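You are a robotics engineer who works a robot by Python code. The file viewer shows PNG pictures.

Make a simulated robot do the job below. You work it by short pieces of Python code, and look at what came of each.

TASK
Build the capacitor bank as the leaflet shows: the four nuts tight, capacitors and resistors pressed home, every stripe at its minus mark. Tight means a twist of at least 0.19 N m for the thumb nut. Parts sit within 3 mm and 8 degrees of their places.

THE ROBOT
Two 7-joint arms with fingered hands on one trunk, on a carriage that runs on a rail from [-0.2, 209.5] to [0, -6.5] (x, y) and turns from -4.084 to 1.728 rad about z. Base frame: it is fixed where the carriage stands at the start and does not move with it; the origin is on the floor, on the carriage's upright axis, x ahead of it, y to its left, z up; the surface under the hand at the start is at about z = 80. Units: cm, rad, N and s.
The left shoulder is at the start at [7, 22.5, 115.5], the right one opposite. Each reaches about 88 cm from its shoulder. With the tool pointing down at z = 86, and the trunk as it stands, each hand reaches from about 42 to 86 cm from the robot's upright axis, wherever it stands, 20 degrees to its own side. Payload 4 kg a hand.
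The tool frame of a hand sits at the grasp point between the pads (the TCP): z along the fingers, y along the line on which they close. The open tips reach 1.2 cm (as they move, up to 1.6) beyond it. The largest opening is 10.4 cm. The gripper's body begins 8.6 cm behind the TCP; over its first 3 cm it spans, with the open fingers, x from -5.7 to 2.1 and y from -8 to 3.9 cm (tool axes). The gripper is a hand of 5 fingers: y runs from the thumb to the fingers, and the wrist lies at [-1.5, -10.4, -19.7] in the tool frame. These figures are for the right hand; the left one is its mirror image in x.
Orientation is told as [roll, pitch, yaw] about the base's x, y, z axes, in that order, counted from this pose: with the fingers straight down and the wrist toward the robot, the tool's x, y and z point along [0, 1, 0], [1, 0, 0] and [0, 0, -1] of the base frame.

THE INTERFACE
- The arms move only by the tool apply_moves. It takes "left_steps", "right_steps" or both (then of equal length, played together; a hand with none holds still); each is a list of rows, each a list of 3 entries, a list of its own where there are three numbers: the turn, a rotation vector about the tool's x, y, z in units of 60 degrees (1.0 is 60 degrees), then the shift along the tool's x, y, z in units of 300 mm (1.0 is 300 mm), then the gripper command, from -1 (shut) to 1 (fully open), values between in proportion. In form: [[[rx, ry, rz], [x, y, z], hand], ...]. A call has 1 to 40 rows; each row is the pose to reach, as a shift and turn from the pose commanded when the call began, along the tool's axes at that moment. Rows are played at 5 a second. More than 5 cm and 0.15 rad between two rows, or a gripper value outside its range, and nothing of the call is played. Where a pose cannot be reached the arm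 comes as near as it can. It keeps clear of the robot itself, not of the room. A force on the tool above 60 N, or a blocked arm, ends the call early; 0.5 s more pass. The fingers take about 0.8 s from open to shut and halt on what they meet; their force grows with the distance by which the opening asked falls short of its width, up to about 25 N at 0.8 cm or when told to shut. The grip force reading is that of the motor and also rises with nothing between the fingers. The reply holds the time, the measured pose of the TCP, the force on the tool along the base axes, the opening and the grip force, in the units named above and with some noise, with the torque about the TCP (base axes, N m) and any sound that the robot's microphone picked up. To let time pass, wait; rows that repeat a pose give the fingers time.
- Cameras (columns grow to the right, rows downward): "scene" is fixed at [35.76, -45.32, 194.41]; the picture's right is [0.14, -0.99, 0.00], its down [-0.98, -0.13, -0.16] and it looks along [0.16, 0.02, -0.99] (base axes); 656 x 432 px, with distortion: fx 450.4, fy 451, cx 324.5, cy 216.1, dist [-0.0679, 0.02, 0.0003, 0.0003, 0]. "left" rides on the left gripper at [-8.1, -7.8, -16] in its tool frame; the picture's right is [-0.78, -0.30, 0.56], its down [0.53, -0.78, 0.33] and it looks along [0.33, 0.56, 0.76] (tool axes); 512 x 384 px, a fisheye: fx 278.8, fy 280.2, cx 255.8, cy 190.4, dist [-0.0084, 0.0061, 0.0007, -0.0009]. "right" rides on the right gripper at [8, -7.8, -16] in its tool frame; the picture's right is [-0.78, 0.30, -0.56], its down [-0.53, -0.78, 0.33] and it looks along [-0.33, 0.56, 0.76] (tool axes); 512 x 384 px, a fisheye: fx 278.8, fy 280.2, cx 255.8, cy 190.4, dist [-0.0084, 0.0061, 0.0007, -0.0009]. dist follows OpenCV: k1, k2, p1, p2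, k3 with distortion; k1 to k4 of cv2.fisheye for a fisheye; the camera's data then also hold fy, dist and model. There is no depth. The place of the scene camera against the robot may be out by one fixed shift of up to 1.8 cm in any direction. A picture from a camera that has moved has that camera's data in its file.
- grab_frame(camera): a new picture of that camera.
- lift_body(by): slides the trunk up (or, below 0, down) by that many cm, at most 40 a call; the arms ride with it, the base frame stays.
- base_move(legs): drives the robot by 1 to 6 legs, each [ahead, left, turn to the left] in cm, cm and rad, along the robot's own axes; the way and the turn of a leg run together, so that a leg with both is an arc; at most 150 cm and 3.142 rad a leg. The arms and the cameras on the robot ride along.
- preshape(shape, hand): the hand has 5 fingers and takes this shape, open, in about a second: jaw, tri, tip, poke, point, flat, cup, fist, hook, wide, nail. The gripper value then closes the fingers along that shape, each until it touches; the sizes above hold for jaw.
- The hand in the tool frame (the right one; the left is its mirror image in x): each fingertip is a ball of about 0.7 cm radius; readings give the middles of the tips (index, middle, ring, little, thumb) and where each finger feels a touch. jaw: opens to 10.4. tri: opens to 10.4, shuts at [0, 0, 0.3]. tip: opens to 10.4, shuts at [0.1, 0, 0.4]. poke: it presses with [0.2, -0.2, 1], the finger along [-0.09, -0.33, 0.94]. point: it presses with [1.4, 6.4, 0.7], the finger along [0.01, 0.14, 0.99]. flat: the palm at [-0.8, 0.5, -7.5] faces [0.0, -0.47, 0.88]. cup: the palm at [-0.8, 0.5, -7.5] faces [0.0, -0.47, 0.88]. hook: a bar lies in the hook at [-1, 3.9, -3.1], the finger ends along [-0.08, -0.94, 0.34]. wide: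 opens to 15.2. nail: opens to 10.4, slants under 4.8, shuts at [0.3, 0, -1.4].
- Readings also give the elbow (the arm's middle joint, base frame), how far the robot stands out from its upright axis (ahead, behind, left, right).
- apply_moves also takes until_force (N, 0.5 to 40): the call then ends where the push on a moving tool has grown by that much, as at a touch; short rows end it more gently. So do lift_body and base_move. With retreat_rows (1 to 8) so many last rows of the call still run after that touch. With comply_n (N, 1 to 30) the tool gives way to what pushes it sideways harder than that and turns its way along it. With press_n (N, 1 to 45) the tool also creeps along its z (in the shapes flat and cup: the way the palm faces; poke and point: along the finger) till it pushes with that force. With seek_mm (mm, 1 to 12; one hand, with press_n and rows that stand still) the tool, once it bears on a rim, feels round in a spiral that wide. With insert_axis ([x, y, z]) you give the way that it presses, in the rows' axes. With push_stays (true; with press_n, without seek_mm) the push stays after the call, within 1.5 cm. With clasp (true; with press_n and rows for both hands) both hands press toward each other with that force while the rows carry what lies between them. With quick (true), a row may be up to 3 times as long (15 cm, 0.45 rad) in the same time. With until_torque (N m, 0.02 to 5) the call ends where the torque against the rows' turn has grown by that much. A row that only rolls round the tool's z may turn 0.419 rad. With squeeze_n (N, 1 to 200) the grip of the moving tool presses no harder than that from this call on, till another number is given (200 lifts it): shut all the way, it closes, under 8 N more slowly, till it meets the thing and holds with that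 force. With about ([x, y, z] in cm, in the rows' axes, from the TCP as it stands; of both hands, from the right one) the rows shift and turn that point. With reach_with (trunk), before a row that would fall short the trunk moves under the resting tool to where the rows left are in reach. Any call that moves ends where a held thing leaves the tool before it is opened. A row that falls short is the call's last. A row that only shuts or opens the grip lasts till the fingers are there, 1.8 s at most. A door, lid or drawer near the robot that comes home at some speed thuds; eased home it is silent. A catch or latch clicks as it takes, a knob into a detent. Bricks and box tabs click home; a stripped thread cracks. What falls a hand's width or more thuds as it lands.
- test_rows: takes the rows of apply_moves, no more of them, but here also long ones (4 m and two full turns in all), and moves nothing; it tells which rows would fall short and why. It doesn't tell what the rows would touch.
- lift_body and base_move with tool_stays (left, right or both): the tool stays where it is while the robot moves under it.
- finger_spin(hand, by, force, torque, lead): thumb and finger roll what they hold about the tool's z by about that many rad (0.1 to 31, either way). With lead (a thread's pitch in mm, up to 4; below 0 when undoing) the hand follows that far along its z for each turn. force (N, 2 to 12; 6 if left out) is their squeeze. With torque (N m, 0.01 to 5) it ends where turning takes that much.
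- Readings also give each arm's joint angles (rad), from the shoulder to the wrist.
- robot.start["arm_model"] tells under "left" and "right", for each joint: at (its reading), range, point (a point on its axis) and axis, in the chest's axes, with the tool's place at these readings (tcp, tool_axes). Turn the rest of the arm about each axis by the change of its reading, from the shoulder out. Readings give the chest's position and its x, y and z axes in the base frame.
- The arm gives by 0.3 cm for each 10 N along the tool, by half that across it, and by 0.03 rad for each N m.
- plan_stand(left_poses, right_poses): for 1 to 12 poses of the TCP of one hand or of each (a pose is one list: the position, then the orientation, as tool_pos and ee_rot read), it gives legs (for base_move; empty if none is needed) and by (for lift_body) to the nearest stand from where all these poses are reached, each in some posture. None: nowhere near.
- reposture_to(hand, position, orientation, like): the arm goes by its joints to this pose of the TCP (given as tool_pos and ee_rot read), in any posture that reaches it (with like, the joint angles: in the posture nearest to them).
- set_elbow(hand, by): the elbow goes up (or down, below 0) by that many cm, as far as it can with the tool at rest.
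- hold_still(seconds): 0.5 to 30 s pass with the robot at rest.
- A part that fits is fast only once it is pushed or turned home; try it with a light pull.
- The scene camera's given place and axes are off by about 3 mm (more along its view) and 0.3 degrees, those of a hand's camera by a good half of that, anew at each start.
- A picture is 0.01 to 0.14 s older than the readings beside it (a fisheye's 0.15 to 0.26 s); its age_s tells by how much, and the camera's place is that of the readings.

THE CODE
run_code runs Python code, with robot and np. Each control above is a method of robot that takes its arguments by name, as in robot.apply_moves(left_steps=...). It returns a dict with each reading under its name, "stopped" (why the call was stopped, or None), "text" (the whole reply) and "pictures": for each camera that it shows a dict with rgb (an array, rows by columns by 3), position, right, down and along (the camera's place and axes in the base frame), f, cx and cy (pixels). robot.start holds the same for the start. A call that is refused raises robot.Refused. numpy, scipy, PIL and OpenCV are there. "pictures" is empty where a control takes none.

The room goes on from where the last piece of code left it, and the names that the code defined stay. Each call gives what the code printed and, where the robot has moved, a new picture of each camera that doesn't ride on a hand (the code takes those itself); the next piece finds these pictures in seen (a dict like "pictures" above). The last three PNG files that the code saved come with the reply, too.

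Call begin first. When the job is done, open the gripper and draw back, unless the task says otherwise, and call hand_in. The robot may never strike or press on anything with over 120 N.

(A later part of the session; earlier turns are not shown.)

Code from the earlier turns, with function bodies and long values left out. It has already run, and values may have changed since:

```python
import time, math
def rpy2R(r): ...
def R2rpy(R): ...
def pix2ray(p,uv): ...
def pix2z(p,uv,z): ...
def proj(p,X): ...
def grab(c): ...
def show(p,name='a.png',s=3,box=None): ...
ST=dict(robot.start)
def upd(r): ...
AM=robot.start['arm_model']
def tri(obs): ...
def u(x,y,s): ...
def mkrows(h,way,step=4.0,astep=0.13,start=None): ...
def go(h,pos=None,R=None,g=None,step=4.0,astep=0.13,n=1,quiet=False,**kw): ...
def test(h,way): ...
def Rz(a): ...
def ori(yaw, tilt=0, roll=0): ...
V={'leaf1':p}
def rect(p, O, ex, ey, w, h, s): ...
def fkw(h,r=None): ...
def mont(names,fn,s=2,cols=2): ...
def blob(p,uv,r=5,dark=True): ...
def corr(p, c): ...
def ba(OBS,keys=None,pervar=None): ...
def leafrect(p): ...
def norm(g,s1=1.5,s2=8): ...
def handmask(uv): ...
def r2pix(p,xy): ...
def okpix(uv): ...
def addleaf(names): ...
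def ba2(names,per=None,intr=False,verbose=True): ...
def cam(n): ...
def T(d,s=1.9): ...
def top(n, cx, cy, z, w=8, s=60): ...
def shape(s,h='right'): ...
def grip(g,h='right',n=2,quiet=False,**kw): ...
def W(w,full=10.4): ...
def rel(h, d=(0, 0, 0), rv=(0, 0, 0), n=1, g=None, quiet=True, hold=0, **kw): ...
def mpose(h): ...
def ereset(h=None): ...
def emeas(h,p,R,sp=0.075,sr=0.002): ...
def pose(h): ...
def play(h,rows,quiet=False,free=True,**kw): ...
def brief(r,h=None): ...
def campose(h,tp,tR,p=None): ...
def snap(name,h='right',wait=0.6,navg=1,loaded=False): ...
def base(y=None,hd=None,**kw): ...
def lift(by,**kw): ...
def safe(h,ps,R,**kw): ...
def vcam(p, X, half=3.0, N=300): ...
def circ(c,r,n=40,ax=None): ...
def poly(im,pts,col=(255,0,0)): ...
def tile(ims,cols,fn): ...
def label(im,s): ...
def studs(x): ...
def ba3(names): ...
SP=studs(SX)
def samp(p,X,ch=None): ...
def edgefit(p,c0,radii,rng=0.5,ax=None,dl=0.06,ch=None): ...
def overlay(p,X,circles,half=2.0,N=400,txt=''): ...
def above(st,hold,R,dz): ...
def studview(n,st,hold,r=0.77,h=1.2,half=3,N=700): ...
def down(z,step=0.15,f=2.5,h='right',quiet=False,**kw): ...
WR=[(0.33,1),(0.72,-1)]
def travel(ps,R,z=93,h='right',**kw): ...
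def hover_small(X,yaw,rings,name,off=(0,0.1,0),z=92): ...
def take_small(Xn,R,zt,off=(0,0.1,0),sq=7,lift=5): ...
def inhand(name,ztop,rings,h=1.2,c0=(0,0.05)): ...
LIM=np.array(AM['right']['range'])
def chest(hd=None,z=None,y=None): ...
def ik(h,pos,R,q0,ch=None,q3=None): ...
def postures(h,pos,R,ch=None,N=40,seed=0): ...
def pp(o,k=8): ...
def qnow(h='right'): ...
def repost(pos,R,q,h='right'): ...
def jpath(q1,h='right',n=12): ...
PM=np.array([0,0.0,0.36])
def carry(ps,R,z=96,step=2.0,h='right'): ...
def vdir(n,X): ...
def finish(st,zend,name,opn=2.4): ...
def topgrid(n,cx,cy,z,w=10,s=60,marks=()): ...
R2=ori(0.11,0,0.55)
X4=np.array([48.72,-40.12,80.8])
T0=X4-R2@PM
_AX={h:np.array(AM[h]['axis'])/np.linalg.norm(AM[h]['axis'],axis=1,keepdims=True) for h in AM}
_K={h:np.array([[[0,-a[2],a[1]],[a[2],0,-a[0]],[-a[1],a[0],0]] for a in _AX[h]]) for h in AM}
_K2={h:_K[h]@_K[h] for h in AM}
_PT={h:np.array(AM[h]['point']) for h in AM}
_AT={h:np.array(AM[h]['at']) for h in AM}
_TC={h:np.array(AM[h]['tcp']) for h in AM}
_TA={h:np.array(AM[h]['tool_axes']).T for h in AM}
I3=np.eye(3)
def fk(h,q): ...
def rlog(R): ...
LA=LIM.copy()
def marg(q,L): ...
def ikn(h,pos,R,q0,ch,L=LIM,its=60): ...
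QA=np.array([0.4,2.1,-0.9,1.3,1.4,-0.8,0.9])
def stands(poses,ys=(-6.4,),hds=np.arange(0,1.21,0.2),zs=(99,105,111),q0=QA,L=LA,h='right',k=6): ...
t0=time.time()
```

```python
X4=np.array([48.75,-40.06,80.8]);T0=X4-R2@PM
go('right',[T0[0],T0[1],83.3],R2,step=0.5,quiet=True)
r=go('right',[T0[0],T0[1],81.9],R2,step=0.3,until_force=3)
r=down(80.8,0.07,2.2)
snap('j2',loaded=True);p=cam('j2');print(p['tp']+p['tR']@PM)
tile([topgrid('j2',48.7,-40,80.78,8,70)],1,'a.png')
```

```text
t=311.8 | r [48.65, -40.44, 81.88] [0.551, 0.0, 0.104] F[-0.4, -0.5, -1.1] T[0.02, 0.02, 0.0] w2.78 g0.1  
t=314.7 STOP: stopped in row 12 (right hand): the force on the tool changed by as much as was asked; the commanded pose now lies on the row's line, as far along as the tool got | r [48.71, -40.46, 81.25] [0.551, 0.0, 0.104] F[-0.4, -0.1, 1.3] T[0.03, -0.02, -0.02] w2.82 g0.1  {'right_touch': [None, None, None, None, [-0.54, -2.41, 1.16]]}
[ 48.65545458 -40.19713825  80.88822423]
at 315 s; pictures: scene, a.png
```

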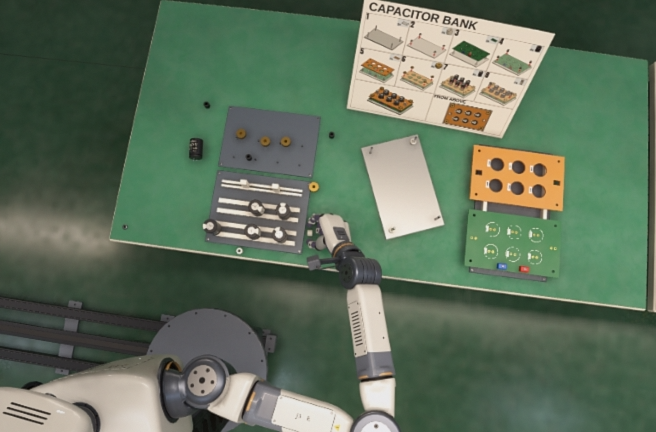

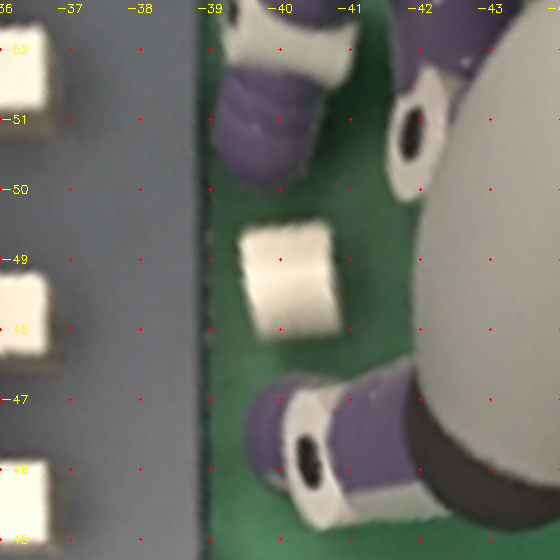

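```python
grip(-1,n=3,squeeze_n=6)
rel('right',(0,-1,4),n=6);brief(ST,'right')
snap('j3');ims=[vcam(cam('j3'),cam('j3')['tp'],3,500)[0]]
R3=ori(-0.3,0,-0.75)
print(test('right',[([50,-42,94],R2),([64,-62,92],R3),([64,-62,82],R3)])['text'])
tile(ims,1,'a.png')
```

```text
w 1.02 f 3.0 [[0.1, 1.22, 0.38], [-0.85, -0.32, -5.27], [-2.52, -0.72, -5.93], [-3.57, -0.75, -6.55], [0.16, -1.26, 0.34]] [0.2, 0.6, 0.4] {'right_touch': [[0.01, 0.67, 0.51], None, None, None, [-0.05, -0.84, 0.55]]}
t=318.6 | r [48.69, -41.31, 85.28] [0.551, 0.0, 0.104] F[0.0, -0.2, 0.7] T[-0.01, 0.01, 0.03] w1.02 g3.0  {'right_mean force': [0.11, 0.27, 0.89], 'right_touch': [[0.02, 0.73, 0.47], None, None, None, [-0.08, -0.68, 0.51]]}
every row is in reach
right fingertips at the last pose, as now bent (base frame): [[65.2, -62.5, 81.7], [64.6, -59.0, 86.6], [64.2, -59.5, 88.3], [63.9, -59.9, 89.4], [62.8, -61.7, 81.9]]
at 319 s; pictures: scene, a.png
```

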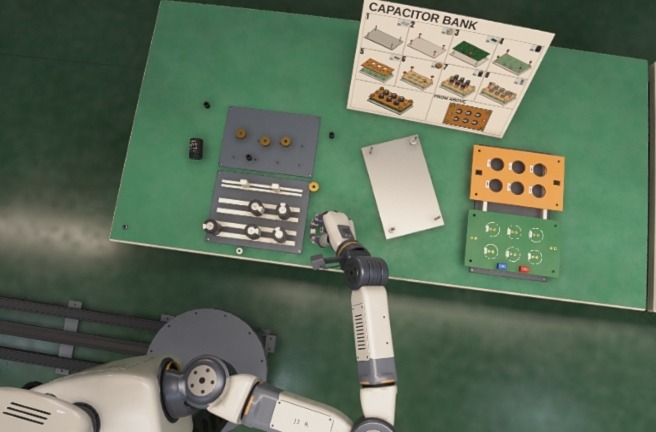

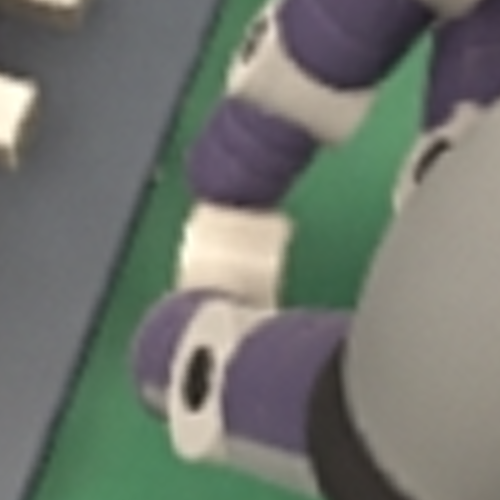

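```python
go('right',[50,-43,96],R2,step=1.0,quiet=True)
go('right',[64,-62,95],R3,step=1.5,astep=0.06);print(qnow(),ST['right_elbow'])
go('right',[64,-62,84],R3,step=0.7);print(qnow(),ST['right_elbow'])
snap('j4');p=cam('j4');print(p['position'])
tile([vcam(p,p['tp'],3,500)[0]],1,'a.png')
```

```text
t=327.0 | r [64.09, -61.91, 95.14] [-0.753, 0.0, -0.296] F[0.5, -0.2, 0.3] T[0.02, -0.03, -0.04] w1.15 g2.9  {'right_touch': [[0.01, 0.6, 0.5], None, None, None, [-0.12, -0.74, 0.46]]}
[ 0.693  1.365 -0.237  1.555  0.45  -1.696  0.094] [30.03, -54.81, 96.59]
t=330.7 | r [64.01, -62.14, 83.99] [-0.755, 0.002, -0.296] F[0.1, -0.1, 0.1] T[0.0, 0.02, -0.05] w1.17 g3.2  {'right_touch': [[-0.02, 0.59, 0.49], None, None, None, [0.05, -0.65, 0.47]]}
[ 0.307  1.477 -0.265  1.593  0.543 -1.459  0.433] [26.94, -56.67, 98.19]
[ 61.44091341 -43.69710122  90.29743977]
at 331 s; pictures: scene, a.png
```

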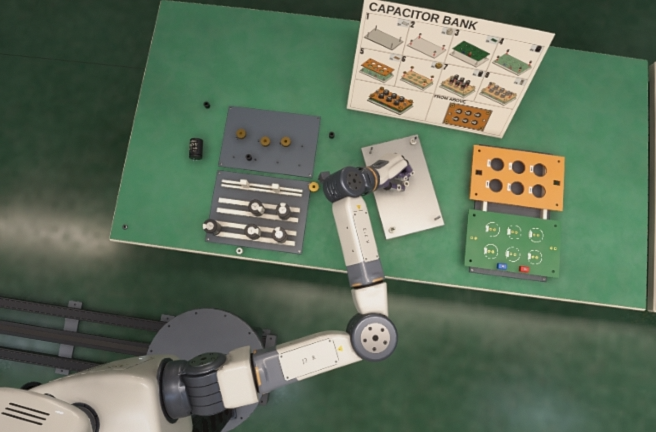

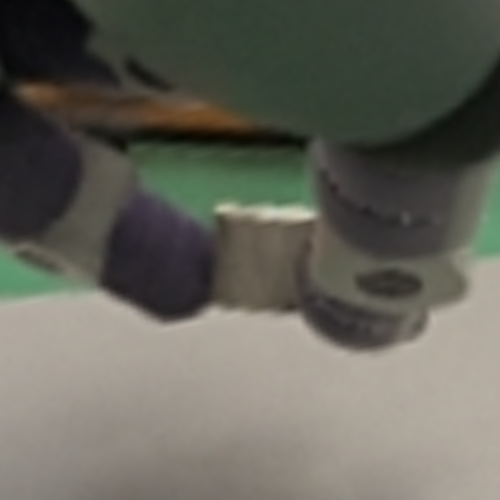

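```python
r=down(82.6,0.3,2.5)
r=down(81.2,0.07,2.2)
rel('right',(0,0,0),n=4,g=W(1.4));grip(W(2.8),n=3)
snap('j5',loaded=True);p=cam('j5');ims=[vcam(p,p['tp'],3,500)[0]]
go('right',pose('right')[0]+[0,0,4],None,step=0.5,quiet=True)
snap('j6');ims.append(vcam(cam('j6'),p['tp'],3,500)[0]);tile(ims,2,'a.png')
```

```text
t=332.6 | r [63.96, -61.97, 82.72] [-0.755, 0.001, -0.295] F[0.0, 0.3, -0.5] T[-0.01, 0.01, -0.01] w1.22 g2.8  {'right_touch': [[0.05, 0.61, 0.49], None, None, None, [-0.13, -0.77, 0.47]]}
t=335.9 STOP: stopped in row 14 (right hand): the force on the tool changed by as much as was asked; the commanded pose now lies on the row's line, as far along as the tool got | r [63.96, -61.97, 81.92] [-0.754, 0.001, -0.297] F[0.5, -0.9, 1.2] T[-0.01, 0.04, 0.03] w1.23 g3.6  {'right_touch': [[0.01, 0.65, 0.5], None, None, None, [0.09, -0.96, 0.71]]}
w 2.94 f 0.1 [[-0.04, 2.07, 0.37], [-0.82, -0.39, -4.77], [-2.46, -0.65, -5.64], [-3.75, -0.7, -6.24], [-0.06, -2.2, 0.25]] [0.1, -0.4, 1.0] {}
at 341 s; pictures: scene, a.png
```

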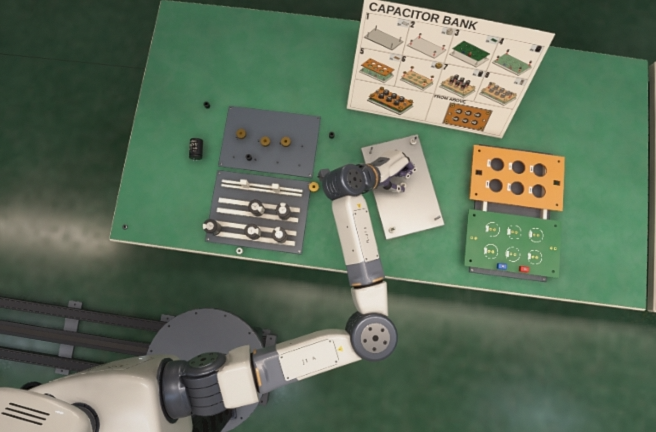

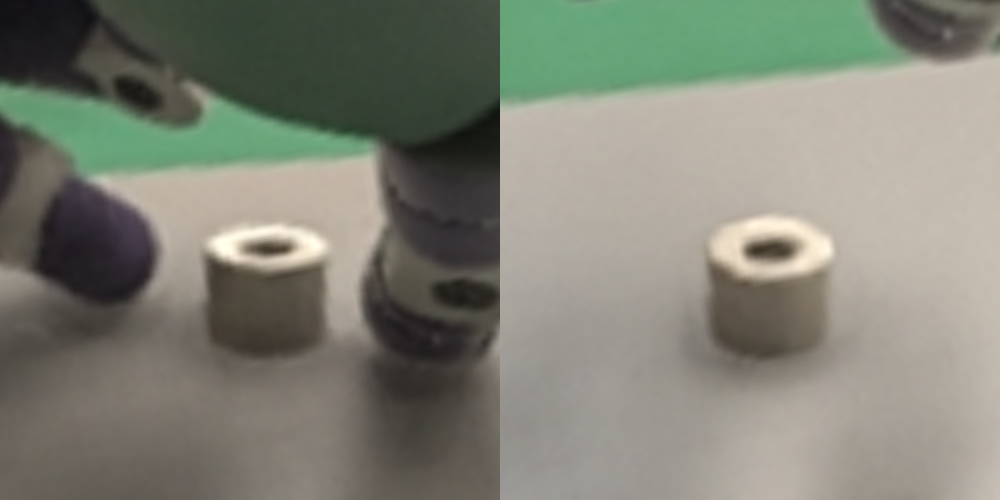

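```python
go('right',[64,-62,92],None,step=0.8,quiet=True)
R=ori(-0.6)
go('right',[63.5,-62,92],R,astep=0.05,quiet=True);print(qnow(),ST['right_elbow'])
def elbow(by,h='right'):
    r=upd(robot.set_elbow(hand=h,by=by));upd(robot.hold_still(seconds=0.6));ereset(h);print(r['stopped'],qnow(h),ST[h+'_elbow'])
elbow(15)
shape('tri');grip(W(2.5),quiet=True)
go('right',[63.8,-62.3,85.2],R,step=0.7,quiet=True);snap('j7');print(qnow(),ST['right_elbow'])
Xn,s=edgefit(cam('j7'),[63.8,-62.3,82.0],WR,0.8);print(Xn,s)
Xm,s=edgefit(cam('j6'),Xn,WR,0.8);print(Xm,s,tri([(cam('j7'),proj(cam('j7'),Xn)),(cam('j6'),proj(cam('j6'),Xm))]))
tile([overlay(cam('j7'),Xn,[(Xn,.33),(Xn,.72)],4,500),overlay(cam('j6'),Xm,[(Xm,.33),(Xm,.72)],4,500)],2,'a.png')
```

```text
[ 0.257  1.311  0.445  1.428  0.792 -1.641  0.487] [27.8, -55.72, 93.69]
None [ 1.552  0.319  1.257  1.443 -1.042 -1.431 -0.784] [47.78, -27.4, 101.97]
tri 9.87 [[0.72, 5.41, 0.43], [-0.9, 5.22, 0.43], [-2.43, -0.69, -5.46], [-3.59, -0.82, -6.27], [0.01, -5.84, 0.17]]
[ 1.431  0.304  1.365  1.461 -0.944 -1.349 -0.812] [47.3, -27.11, 97.95]
[ 63.84 -62.28  82.  ] 13.908896304434165
[ 63.72 -61.85  82.  ] 14.010486305573714 (array([ 63.83848178, -62.48196672,  81.65014066]), [0.04, 0.04])
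at 356 s; pictures: scene, a.png
```

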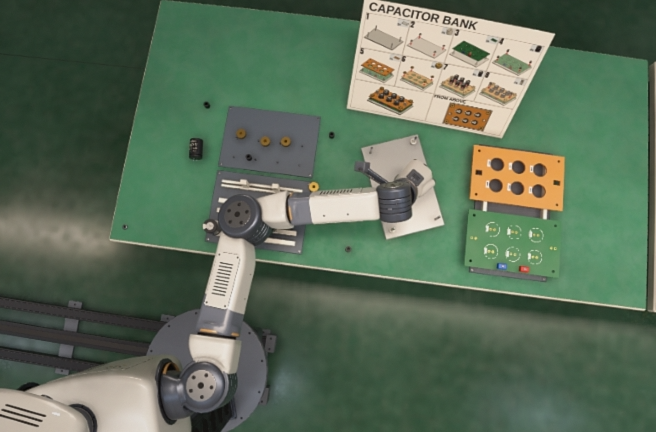

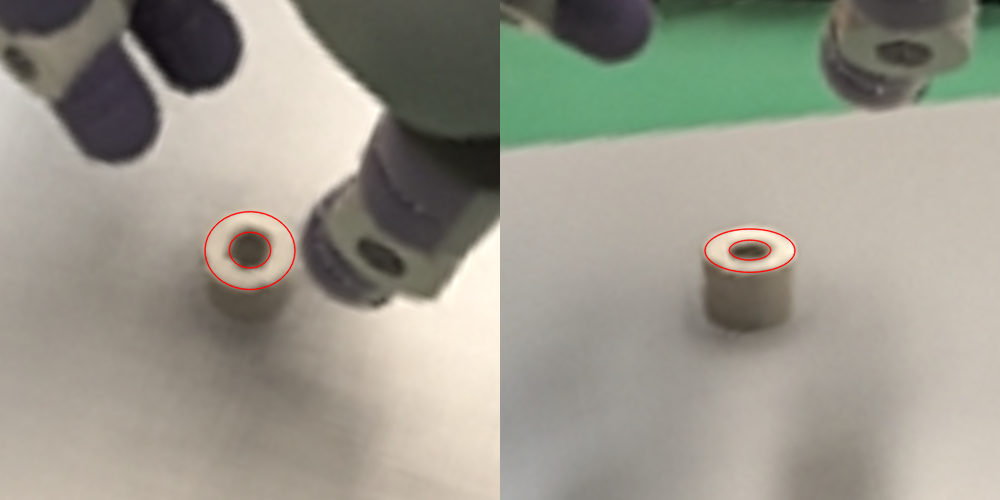

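```python
go('right',[63.8,-62.3,90],R,step=0.7,quiet=True)
lift(16)
p0,_=pose('right')
q,e,el=ikn('right',p0,R,QA,chest(),LA);print(q.round(2),e,el.round(0),qnow())
print(jpath(q).round(0))
```

```text
t=360.7 | l [31.67, 41.98, 121.13] [0.001, 0.004, 0.611] F[0.0, 0.8, 0.1] T[0.0, 0.01, 0.01] w10.38 g0.0 | r [63.87, -62.24, 105.94] [-0.002, 0.002, -0.599] F[0.8, -0.2, 0.4] T[-0.03, 0.03, 0.01] w2.41 g0.1  
[0.1, -6.4, 117.89]
[ 0.11  2.06 -0.51  1.44  1.67 -0.79  0.8 ] 1.050896204575551e-15 [ 23. -54. 133.] [ 1.52   0.321  1.286  1.431 -1.019 -1.405 -0.787]
[[ 64. -62. 106.  48. -28. 117.  55. -58. 126.]
 [ 62. -71. 111.  47. -33. 114.  51. -61. 128.]
 [ 61. -76. 119.  45. -38. 111.  48. -63. 131.]
 [ 61. -78. 126.  42. -43. 110.  47. -63. 134.]
 [ 63. -76. 132.  38. -47. 109.  47. -61. 137.]
 [ 66. -72. 134.  35. -51. 110.  48. -59. 138.]
 [ 70. -67. 133.  31. -54. 112.  50. -57. 138.]
 [ 72. -63. 129.  28. -56. 115.  52. -56. 136.]
 [ 73. -60. 123.  26. -57. 119.  54. -55. 134.]
 [ 71. -59. 116.  24. -58. 124.  55. -55. 131.]
 [ 68. -60. 110.  23. -57. 129.  55. -56. 128.]
 [ 64. -62. 106.  23. -54. 133.  54. -58. 126.]]
at 361 s; pictures: scene
```

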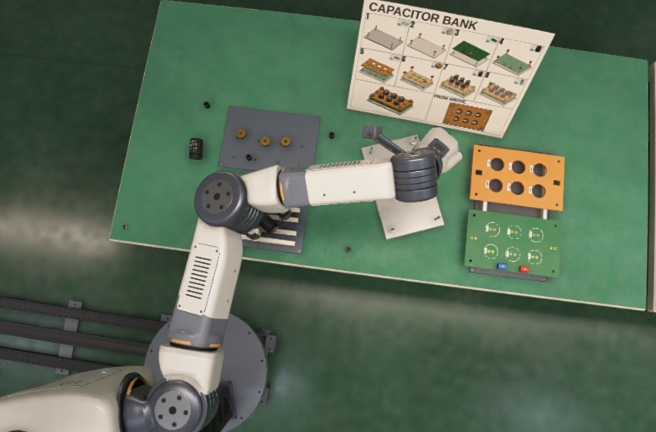

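```python
repost(p0,R,q)
s=grab('scene');show(s,'a.png',6,(170,100,370,290))
```

```text
t=365.4 | r [63.82, -62.28, 105.93] [0.001, 0.001, -0.601] F[0.5, 1.0, -0.4] T[0.02, -0.01, 0.01] w2.41 g0.0  
[0.143, 2.028, -0.494, 1.435, 1.616, -0.826, 0.801] [22.93, -54.96, 132.33]
at 366 s; pictures: scene, a.png
```

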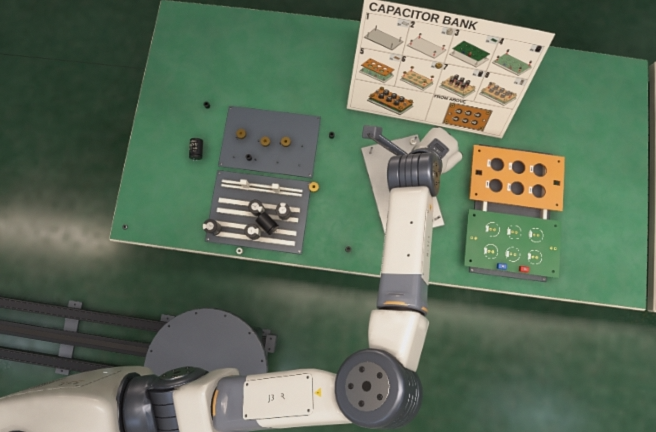

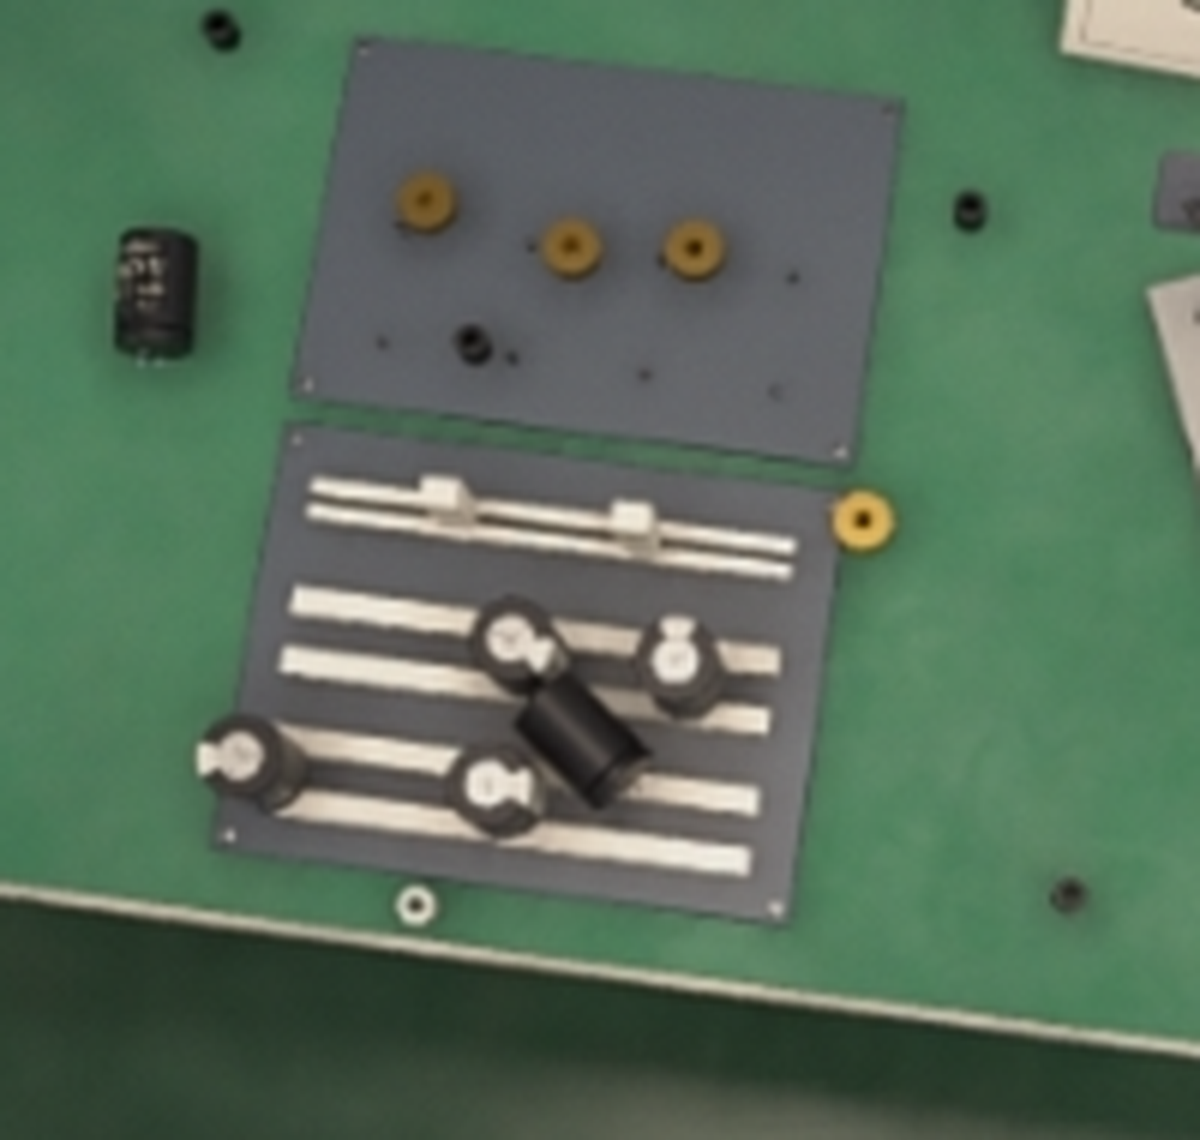

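```python
_play=play
def play(h,rows,quiet=False,free=True,**kw):
    r=_play(h,rows,quiet,free,**kw);el=r[h+'_elbow']
    if el[0]>32 and el[2]<97: print('!! ELBOW LOW',el,r[h+'_joint angles'])
    if 'sound' in r['text']: print('!! ',[l for l in r['text'].split('\n') if 'sound' in l])
    return r
base(hd=0.6,tool_stays='right');print(qnow(),ST['right_elbow'])
lift(-13);print(qnow(),ST['right_elbow'])
R=ori(-0.7)
go('right',[63.8,-62.3,90],R,step=0.7,quiet=True)
go('right',[63.8,-62.3,85.2],R,step=0.7,quiet=True);snap('j8');print(qnow(),ST['right_elbow'])
Xn,s=edgefit(cam('j8'),[63.8,-62.3,81.85],WR,0.8);print(Xn,s)
if s>10:
    zz=take_small(Xn,R,82.0,sq=5.5,lift=6)
    HOLD,im1=inhand('j9',zz-81.85,WR,1.1)
    carry(above(SP['BR'],HOLD,R,2.4),R,90);snap('j10',navg=2)
    tile([studview('j10',SP['BR'],HOLD,0.7,1.1,N=700)],1,'a.png')
```

```text
t=368.9 | l [16.54, 48.94, 121.13] [0.0, 0.001, 0.898] F[0.2, 0.2, 0.0] T[-0.02, -0.01, -0.02] w10.38 g0.0 | r [64.23, -61.94, 105.93] [0.0, 0.0, -0.592] F[0.4, 0.0, -0.7] T[-0.02, 0.04, -0.01] w2.41 g0.0  
[0.07, -6.56, 0.608] [0.07, -6.37, 117.94]
[ 0.623  2.264 -1.21   1.461  1.815 -0.674  0.628] [24.83, -49.75, 134.9]
t=371.6 | l [16.53, 48.92, 108.32] [0.0, 0.001, 0.896] F[0.2, -0.2, 0.4] T[0.02, 0.0, 0.03] w10.38 g0.0 | r [64.14, -61.95, 93.08] [0.0, 0.0, -0.592] F[0.2, 0.1, -0.1] T[0.03, 0.02, 0.01] w2.41 g0.1  
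[-0.02, -6.44, 104.97]
[ 0.62   2.265 -1.21   1.461  1.819 -0.672  0.628] [24.63, -49.75, 122.0]
[ 0.511  2.183 -1.325  1.497  1.644 -0.503  0.963] [28.22, -49.6, 120.87]
[ 63.8  -62.22  81.85] 12.256217658396778
t=380.6 STOP: stopped in row 10 (right hand): the force on the tool changed by as much as was asked; the commanded pose now lies on the row's line, as far along as the tool got | r [63.89, -62.03, 82.01] [0.001, 0.002, -0.7] F[-0.1, 0.1, 0.1] T[0.01, 0.01, 0.01] w2.41 g0.0  
z at grasp 82.05
w 0.66 f 5.5 [[0.95, 0.78, 0.41], [-0.86, 1.07, 0.35], [-2.47, -0.69, -6.22], [-3.61, -0.78, -6.67], [0.04, -1.26, 0.3]] [-0.1, 0.0, -0.5] {'right_touch': [[0.53, 0.43, 0.35], [-0.65, 0.61, 0.45], None, None, [0.12, -0.72, 0.28]]}
in hand [-0.07  0.07  0.2 ] 7.4 [[0.46, 0.61, 0.38], [-0.59, 0.63, 0.4], None, None, [0.09, -0.61, 0.33]]
q [ 0.848  2.32  -1.497  1.381  1.864 -0.616  0.466] [ 0.852  2.306 -1.52   1.381  1.85  -0.592  0.482] [20.52, -51.78, 119.24]
at 389 s; pictures: scene, a.png
```

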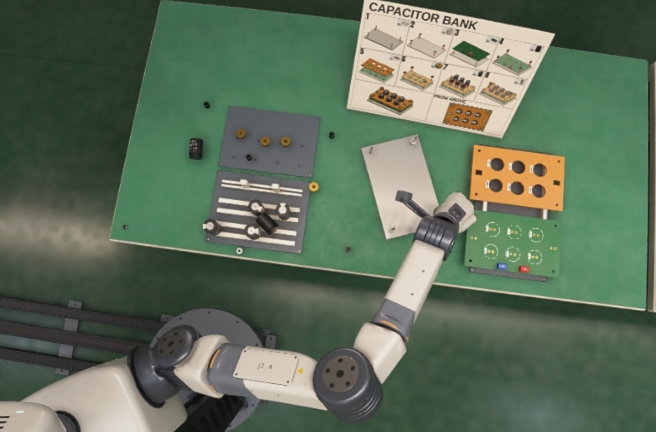

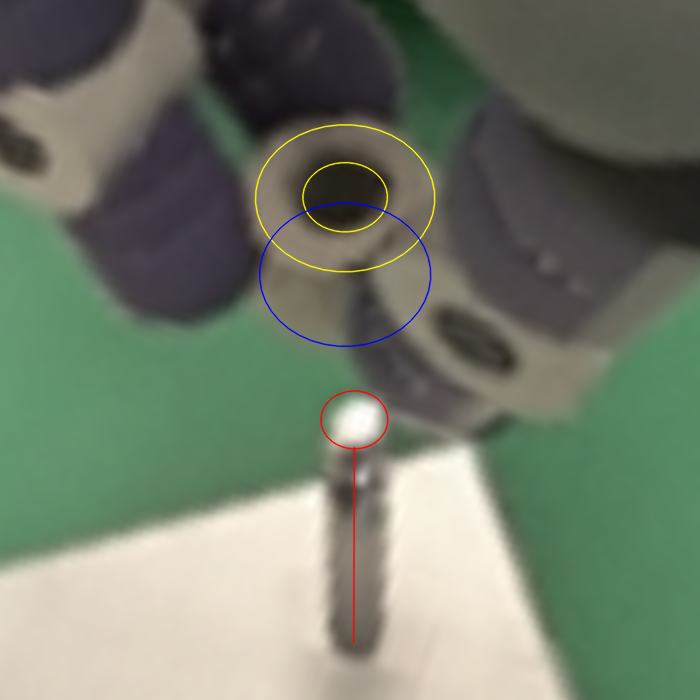

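```python
def put_on(st,HOLD,R,zend,name):
    go('right',above(st,HOLD,R,0.4),R,step=0.5,quiet=True)
    r=rel('right',(0,0,-1.3),n=18,until_force=2)
    if r['stopped']:
        print('blocked at',ST['right_tool_pos']);snap(name,loaded=True);return studview(name,st,HOLD,0.7,1.1,N=500)
    return finish(st,zend,name)
xr,aw=vdir('j10',SP['BR'])
im=put_on(SP['BR']+0.05*xr,HOLD,R,82.0,'j11');tile([im],1,'a.png')
```

```text
t=399.6 STOP: stopped in row 11 (right hand): the force on the tool changed by as much as was asked; the commanded pose now lies on the row's line, as far along as the tool got | r [56.43, -71.31, 82.05] [0.004, -0.001, -0.7] F[0.2, 0.1, 0.8] T[0.0, 0.01, 0.03] w0.58 g5.5  {'right_touch': [[0.43, 0.62, 0.36], [-0.61, 0.7, 0.45], None, None, [0.0, -0.66, 0.33]]}
release at [56.43, -71.31, 82.05]
at 404 s; pictures: scene, a.png
```

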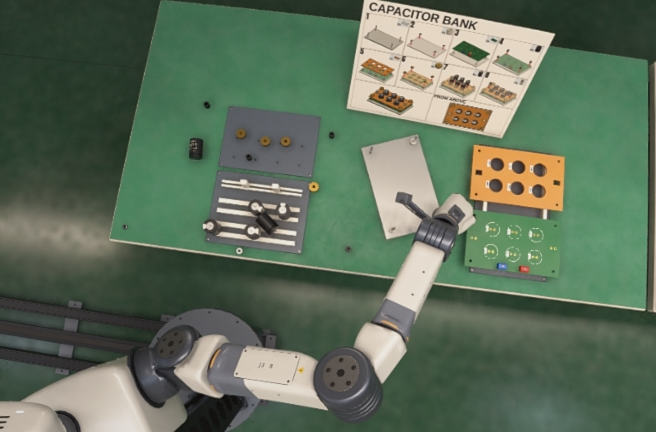

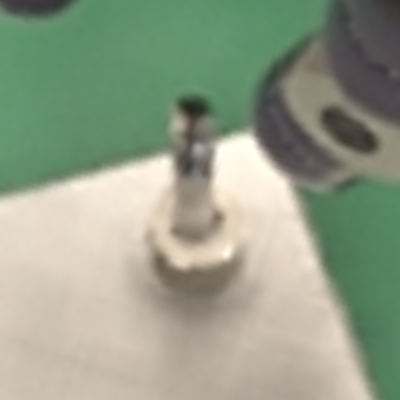

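```python
stands([([41.7,-23.2,94],ori(-1.6)),([41.7,-23.2,81.3],ori(-1.6))],ys=(35,45),hds=(0.3,0.6),zs=(105,),q0=qnow());
go('right',[54,-68,97],ori(-1.0),step=1.2,astep=0.05,quiet=True)
base(y=42);print(qnow(),ST['right_elbow'])
```

```text
m0.33 y45.0 hd0.30 z105 [[0.71, 2.23, -1.05, 1.65, 1.38, -1.27, 1.58, 10.0, -5.0, 120.0], [0.58, 2.11, -1.27, 1.68, 1.26, -1.0, 1.85, 15.0, -6.0, 118.0]]
m0.30 y35.0 hd0.30 z105 [[0.72, 2.26, -0.94, 1.96, 1.37, -1.44, 1.83, 9.0, -14.0, 121.0], [0.55, 2.13, -1.16, 1.99, 1.18, -1.18, 2.12, 14.0, -15.0, 120.0]]
m0.01 y45.0 hd0.60 z105 [[0.47, 2.55, -1.61, 1.59, 1.83, -0.74, 1.41, 20.0, 6.0, 129.0], [0.2, 2.28, -1.77, 1.61, 1.75, -0.33, 1.77, 30.0, 6.0, 125.0]]
m-0.87 y35.0 hd0.60 z105 [[1.04, 2.57, -1.35, 1.94, 1.32, -1.38, 1.68, 11.0, -9.0, 119.0]]
t=409.2 | l [16.31, 97.09, 108.24] [0.0, -0.002, 0.904] F[-0.8, 1.0, -0.3] T[0.0, -0.03, 0.0] w10.38 g0.1 | r [54.33, -19.64, 96.94] [0.001, 0.002, -0.994] F[-0.3, -0.6, 0.3] T[0.01, 0.0, 0.0] w2.44 g0.0  
[0.22, 41.53, 0.609] [-0.1, 41.69, 105.04]
[ 0.567  2.496 -1.354  1.559  1.85  -0.705  0.918] [20.01, 1.53, 127.03]
at 410 s; pictures: scene
```

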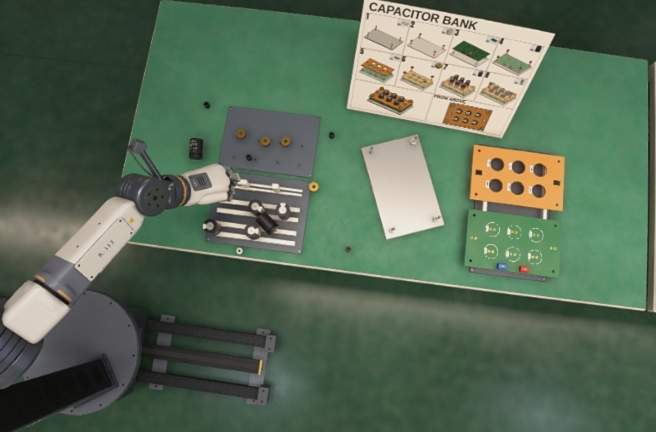

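```python
base(hd=0.25,tool_stays='right');print(qnow(),ST['right_elbow'])
snap('k0')
R=ori(-1.6)
carry([41.7,-23.1,90],R,95);snap('k1')
go('right',[41.7,-23.1,84.4],R,step=0.5,until_force=3);snap('k2');print(qnow(),ST['right_elbow'])
Xn,s=edgefit(cam('k2'),[41.7,-23.2,81.15],WR,0.6);print(Xn,s)
show(V['k1'],'a.png',2);tile([overlay(cam('k2'),Xn,[(Xn,.33),(Xn,.72)],5,600)],1,'b.png')
```

```text
t=413.4 | l [34.94, 87.63, 108.25] [0.002, 0.003, 0.538] F[-0.6, 0.2, -0.8] T[-0.02, -0.03, 0.02] w10.38 g0.0 | r [53.91, -19.93, 96.74] [-0.002, 0.0, -1.001] F[-0.1, 0.1, 1.1] T[0.02, -0.02, -0.01] w2.44 g0.1  
[-0.25, 41.47, 0.244] [-0.13, 41.76, 105.08]
[ 0.093  2.316 -0.668  1.56   1.766 -0.796  1.122] [18.18, -3.64, 127.21]
q [ 0.337  2.356 -0.888  1.747  1.58  -1.11   1.689] [ 0.316  2.292 -0.946  1.778  1.485 -1.047  1.798] [13.25, -5.45, 125.35]
t=422.3 | r [41.74, -23.05, 84.35] [0.003, -0.001, -1.599] F[0.3, -0.4, -0.5] T[0.03, 0.0, -0.02] w2.44 g0.0  
[ 0.283  2.194 -1.     1.791  1.361 -0.986  1.934] [14.99, -7.19, 123.09]
[ 41.85 -23.31  81.15] 14.42817626809384
at 423 s; pictures: scene, a.png, b.png
```

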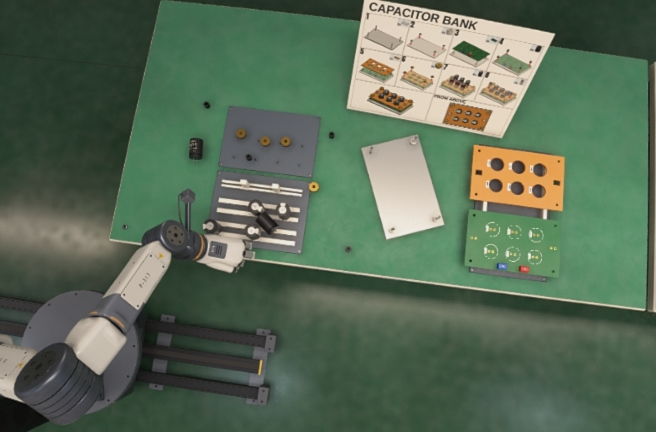

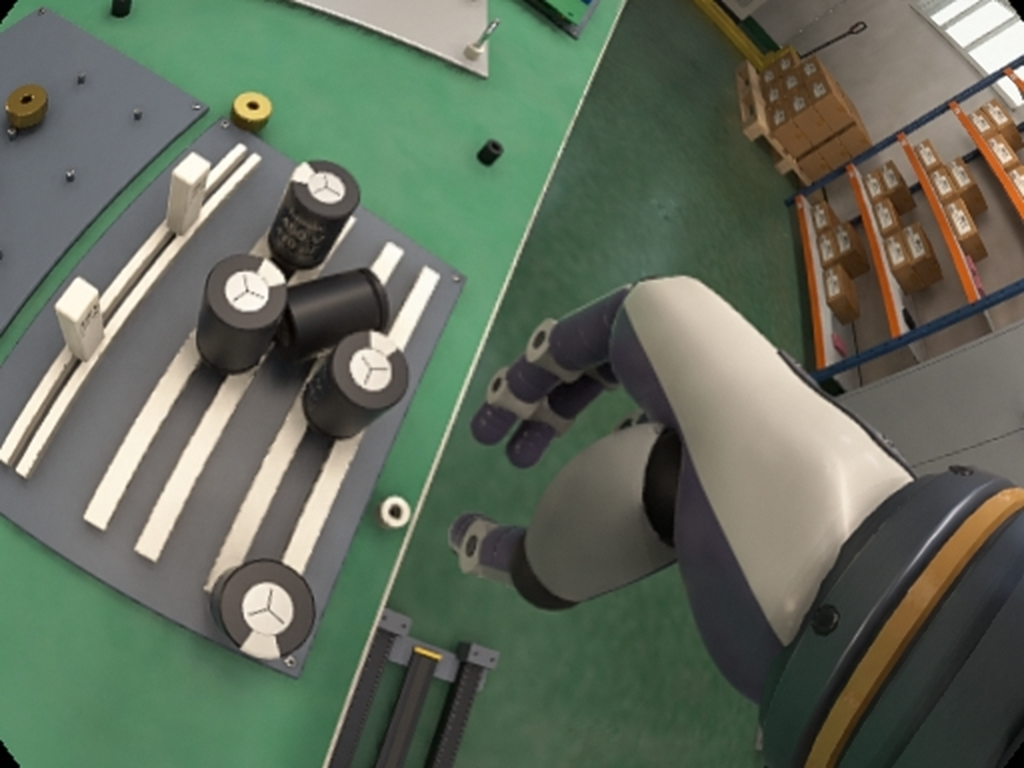

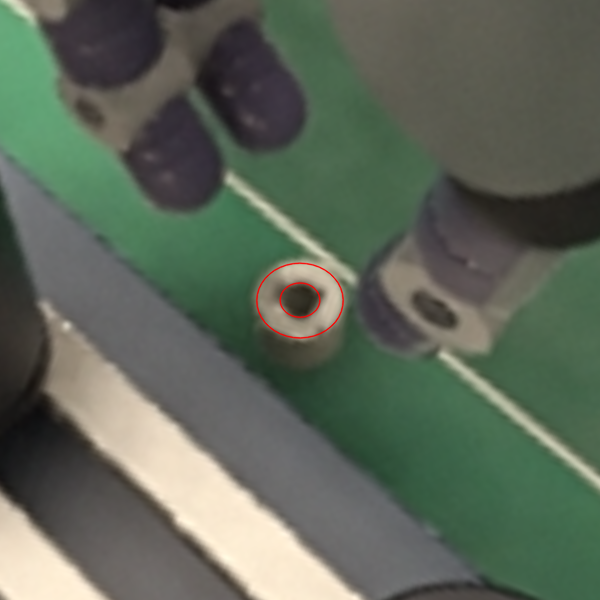

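```python
R=ori(-1.72)
go('right',[41.85,-23.2,84.4],R,astep=0.04,quiet=True)
zz=take_small(Xn,R,81.3,sq=5.5,lift=3)
HOLD,im1=inhand('k3',zz-81.15,WR,1.1);tile([im1],1,'a.png')
```

```text
z at grasp 81.18
w 0.57 f 5.5 [[0.94, 0.91, 0.55], [-0.87, 1.03, 0.34], [-2.57, -0.74, -5.6], [-3.63, -0.85, -6.19], [-0.05, -1.4, 0.2]] [-4.3, -3.0, 2.7] {'right_touch': [[1.03, 0.81, 0.81], [-0.49, 0.42, 0.38], None, None, [0.08, -0.78, 0.28]]}
in hand [ 0.2  -0.04  0.03] 8.4 [[0.64, 0.45, 0.56], [-0.56, 0.38, 0.48], None, None, [0.1, -0.7, 0.3]]
at 432 s; pictures: scene, a.png
```

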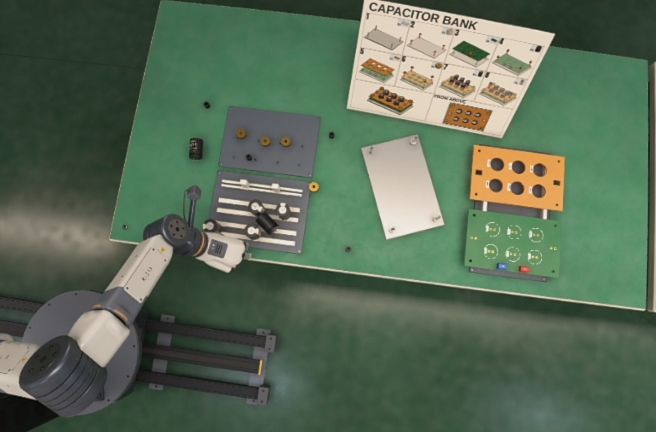

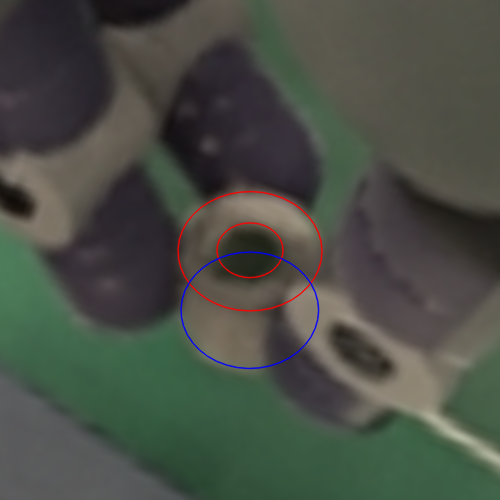

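```python
go('right',[42.5,-23.2,94],R,step=0.8,quiet=True)
go('right',[56,-12,95],ori(-0.9),step=1.5,astep=0.07,quiet=True);print(qnow(),ST['right_elbow'])
base(y=-6.5);base(hd=0.6,tool_stays='right');print(qnow(),ST['right_elbow'])
R=ori(-0.6)
carry(above(SP['TL'],HOLD,R,2.4),R,93)
HOLD,im1=inhand('k4',0.15,WR,1.1)
tile([studview('k4',SP['TL'],HOLD,0.7,1.1,N=700)],1,'a.png')
```

```text
[ 0.197  2.15  -0.476  1.728  1.471 -1.018  1.299] [17.51, -6.94, 122.7]
t=440.6 | l [34.8, 40.43, 108.2] [0.0, 0.001, 0.543] F[0.2, -0.4, -1.0] T[-0.03, 0.0, 0.01] w10.38 g0.0 | r [56.23, -59.32, 95.06] [-0.001, 0.003, -0.899] F[-0.5, -0.5, 0.1] T[0.0, 0.0, 0.03] w0.48 g3.5  {'right_touch': [[0.62, 0.51, 0.45], [-0.51, 0.37, 0.36], None, None, [-0.04, -0.72, 0.32]]}
[0.04, -5.49, 0.249] [-0.05, -5.56, 104.98]
t=444.6 | l [16.59, 49.54, 108.14] [-0.002, 0.003, 0.898] F[-0.7, -0.7, 0.7] T[-0.01, 0.03, 0.0] w10.38 g0.1 | r [56.51, -58.88, 94.82] [0.001, 0.006, -0.894] F[0.4, -0.4, -0.4] T[0.02, -0.01, -0.01] w0.48 g4.0  {'right_touch': [[0.57, 0.53, 0.4], [-0.51, 0.56, 0.38], None, None, [-0.04, -0.7, 0.25]]}
[-0.2, -5.63, 0.606] [0.06, -5.73, 105.01]
[ 0.679  2.463 -1.22   1.772  1.567 -0.834  1.155] [18.77, -47.55, 125.14]
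q [ 0.524  2.075 -0.888  1.435  1.538 -0.887  0.908] [ 0.524  2.037 -0.972  1.45   1.487 -0.806  0.976] [31.27, -49.15, 117.22]
in hand [ 0.1  -0.    0.15] 8.5 [[0.62, 0.48, 0.41], [-0.47, 0.47, 0.37], None, None, [0.03, -0.67, 0.36]]
at 450 s; pictures: scene, a.png
```

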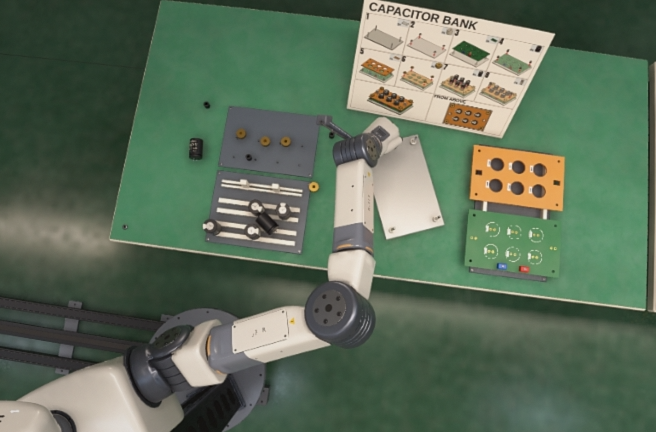

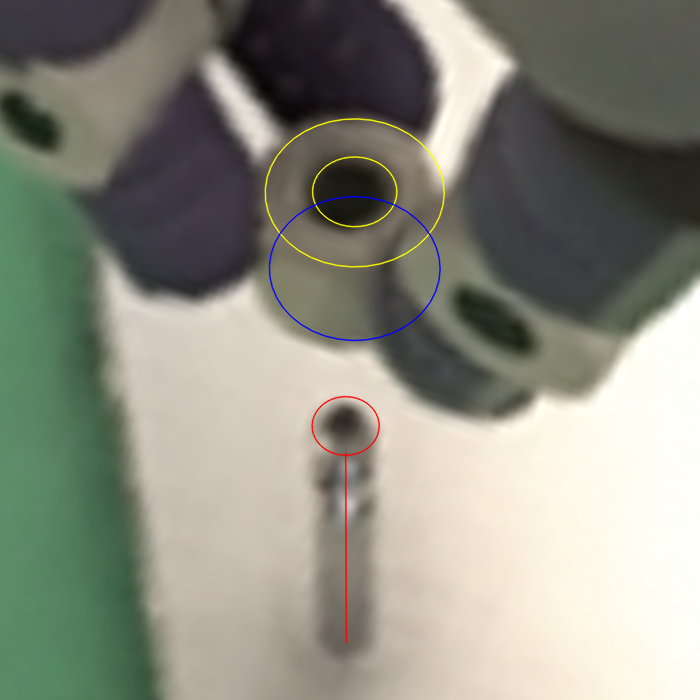

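```python
xr,aw=vdir('k4',SP['TL'])
im=put_on(SP['TL']+0.06*xr+0.04*aw,HOLD,R,82.0,'k5')
base(y=-6.5,tool_stays='right')
go('right',[70,-56,93],None,step=1,quiet=True)
go('right',[62,-72,93],ori(-0.9,0.0),step=1.5,astep=0.06,quiet=True);snap('l1',navg=2);print(qnow())
go('right',[60,-84,92],ori(-0.9,0.45),step=1.5,astep=0.06,quiet=True);snap('l2',navg=2);print(qnow())
tile([im],1,'a.png');mont(['l1','l2'],'b.png',1.9)
```

```text
t=460.2 STOP: stopped in row 10 (right hand): the force on the tool changed by as much as was asked; the commanded pose now lies on the row's line, as far along as the tool got | r [71.41, -53.06, 82.04] [0.001, 0.0, -0.598] F[0.1, 0.1, 0.8] T[0.02, -0.03, 0.0] w0.44 g4.9  {'right_touch': [[0.59, 0.59, 0.36], [-0.44, 0.44, 0.47], None, None, [0.1, -0.77, 0.28]]}
release at [71.41, -53.06, 82.04]
t=466.0 | l [16.71, 48.66, 108.16] [-0.002, 0.003, 0.898] F[0.1, -0.6, -0.3] T[0.03, 0.02, -0.04] w10.38 g0.1 | r [71.5, -53.03, 88.27] [0.001, 0.0, -0.598] F[-0.9, -0.2, 0.6] T[0.0, 0.0, 0.0] w2.19 g0.1  
[0.1, -6.76, 0.602] [0.12, -6.46, 105.02]
[ 0.761  2.169 -1.285  1.194  1.705 -0.838  0.737]
[ 0.901  2.178 -1.66   1.14   1.031 -0.298  1.323]
at 475 s; pictures: scene, a.png, b.png
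```

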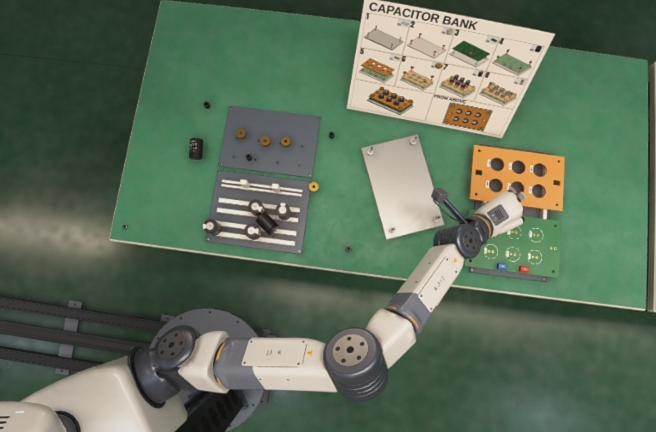

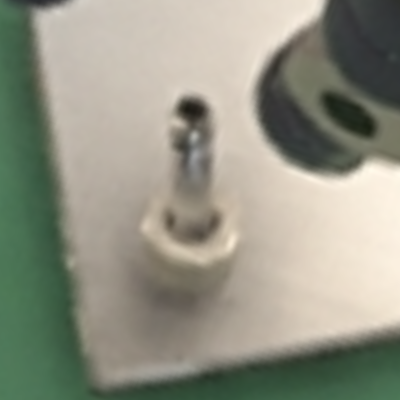

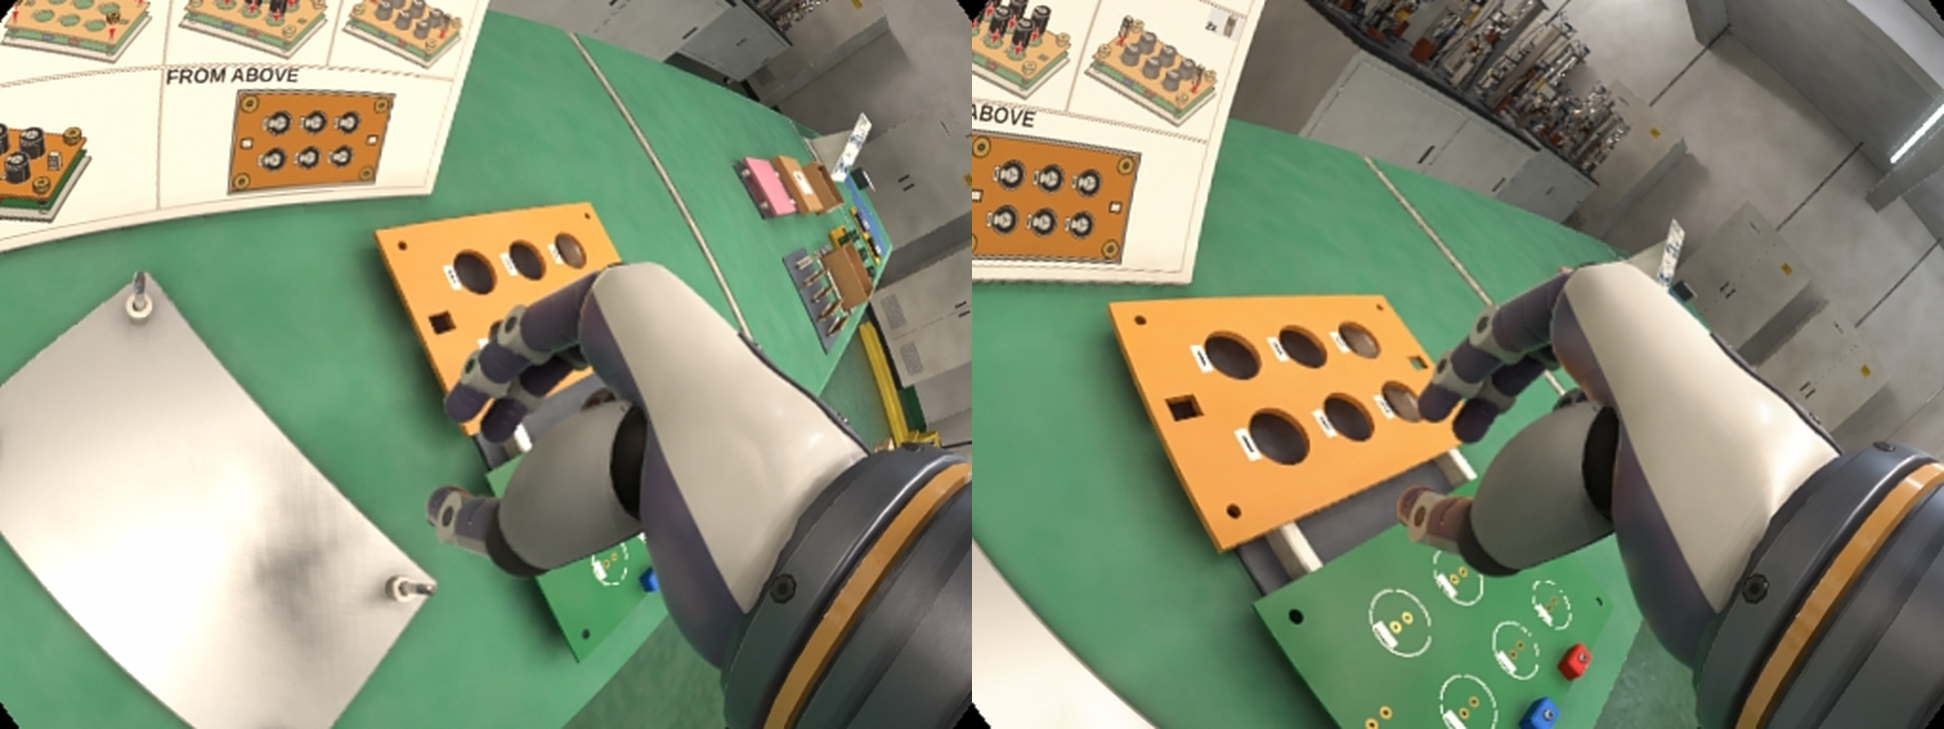

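```python
go('right',[50,-88,92],ori(-1.2,0.35),step=1.5,astep=0.06,quiet=True);snap('l3',navg=2);print(qnow())
safe('right',[48,-78,92],ori(-1.5,0.7,-0.6),step=1.5,astep=0.06,quiet=True);snap('l4',navg=2);print(qnow(),V['l4']['position'])
mont(['l3','l4'],'a.png',1.9)
tile([topgrid('l2',66,-88,83.0,30,32),topgrid('l3',56,-88,82.6,30,32)],2,'b.png')
```

```text
[ 0.878  2.281 -1.73   1.169  1.218 -0.468  1.325]
[ 0.412  2.032 -1.37   1.368  0.937 -1.58   1.805] [ 62.77440399 -65.43549042  93.60619867]
at 481 s; pictures: scene, a.png, b.png
```

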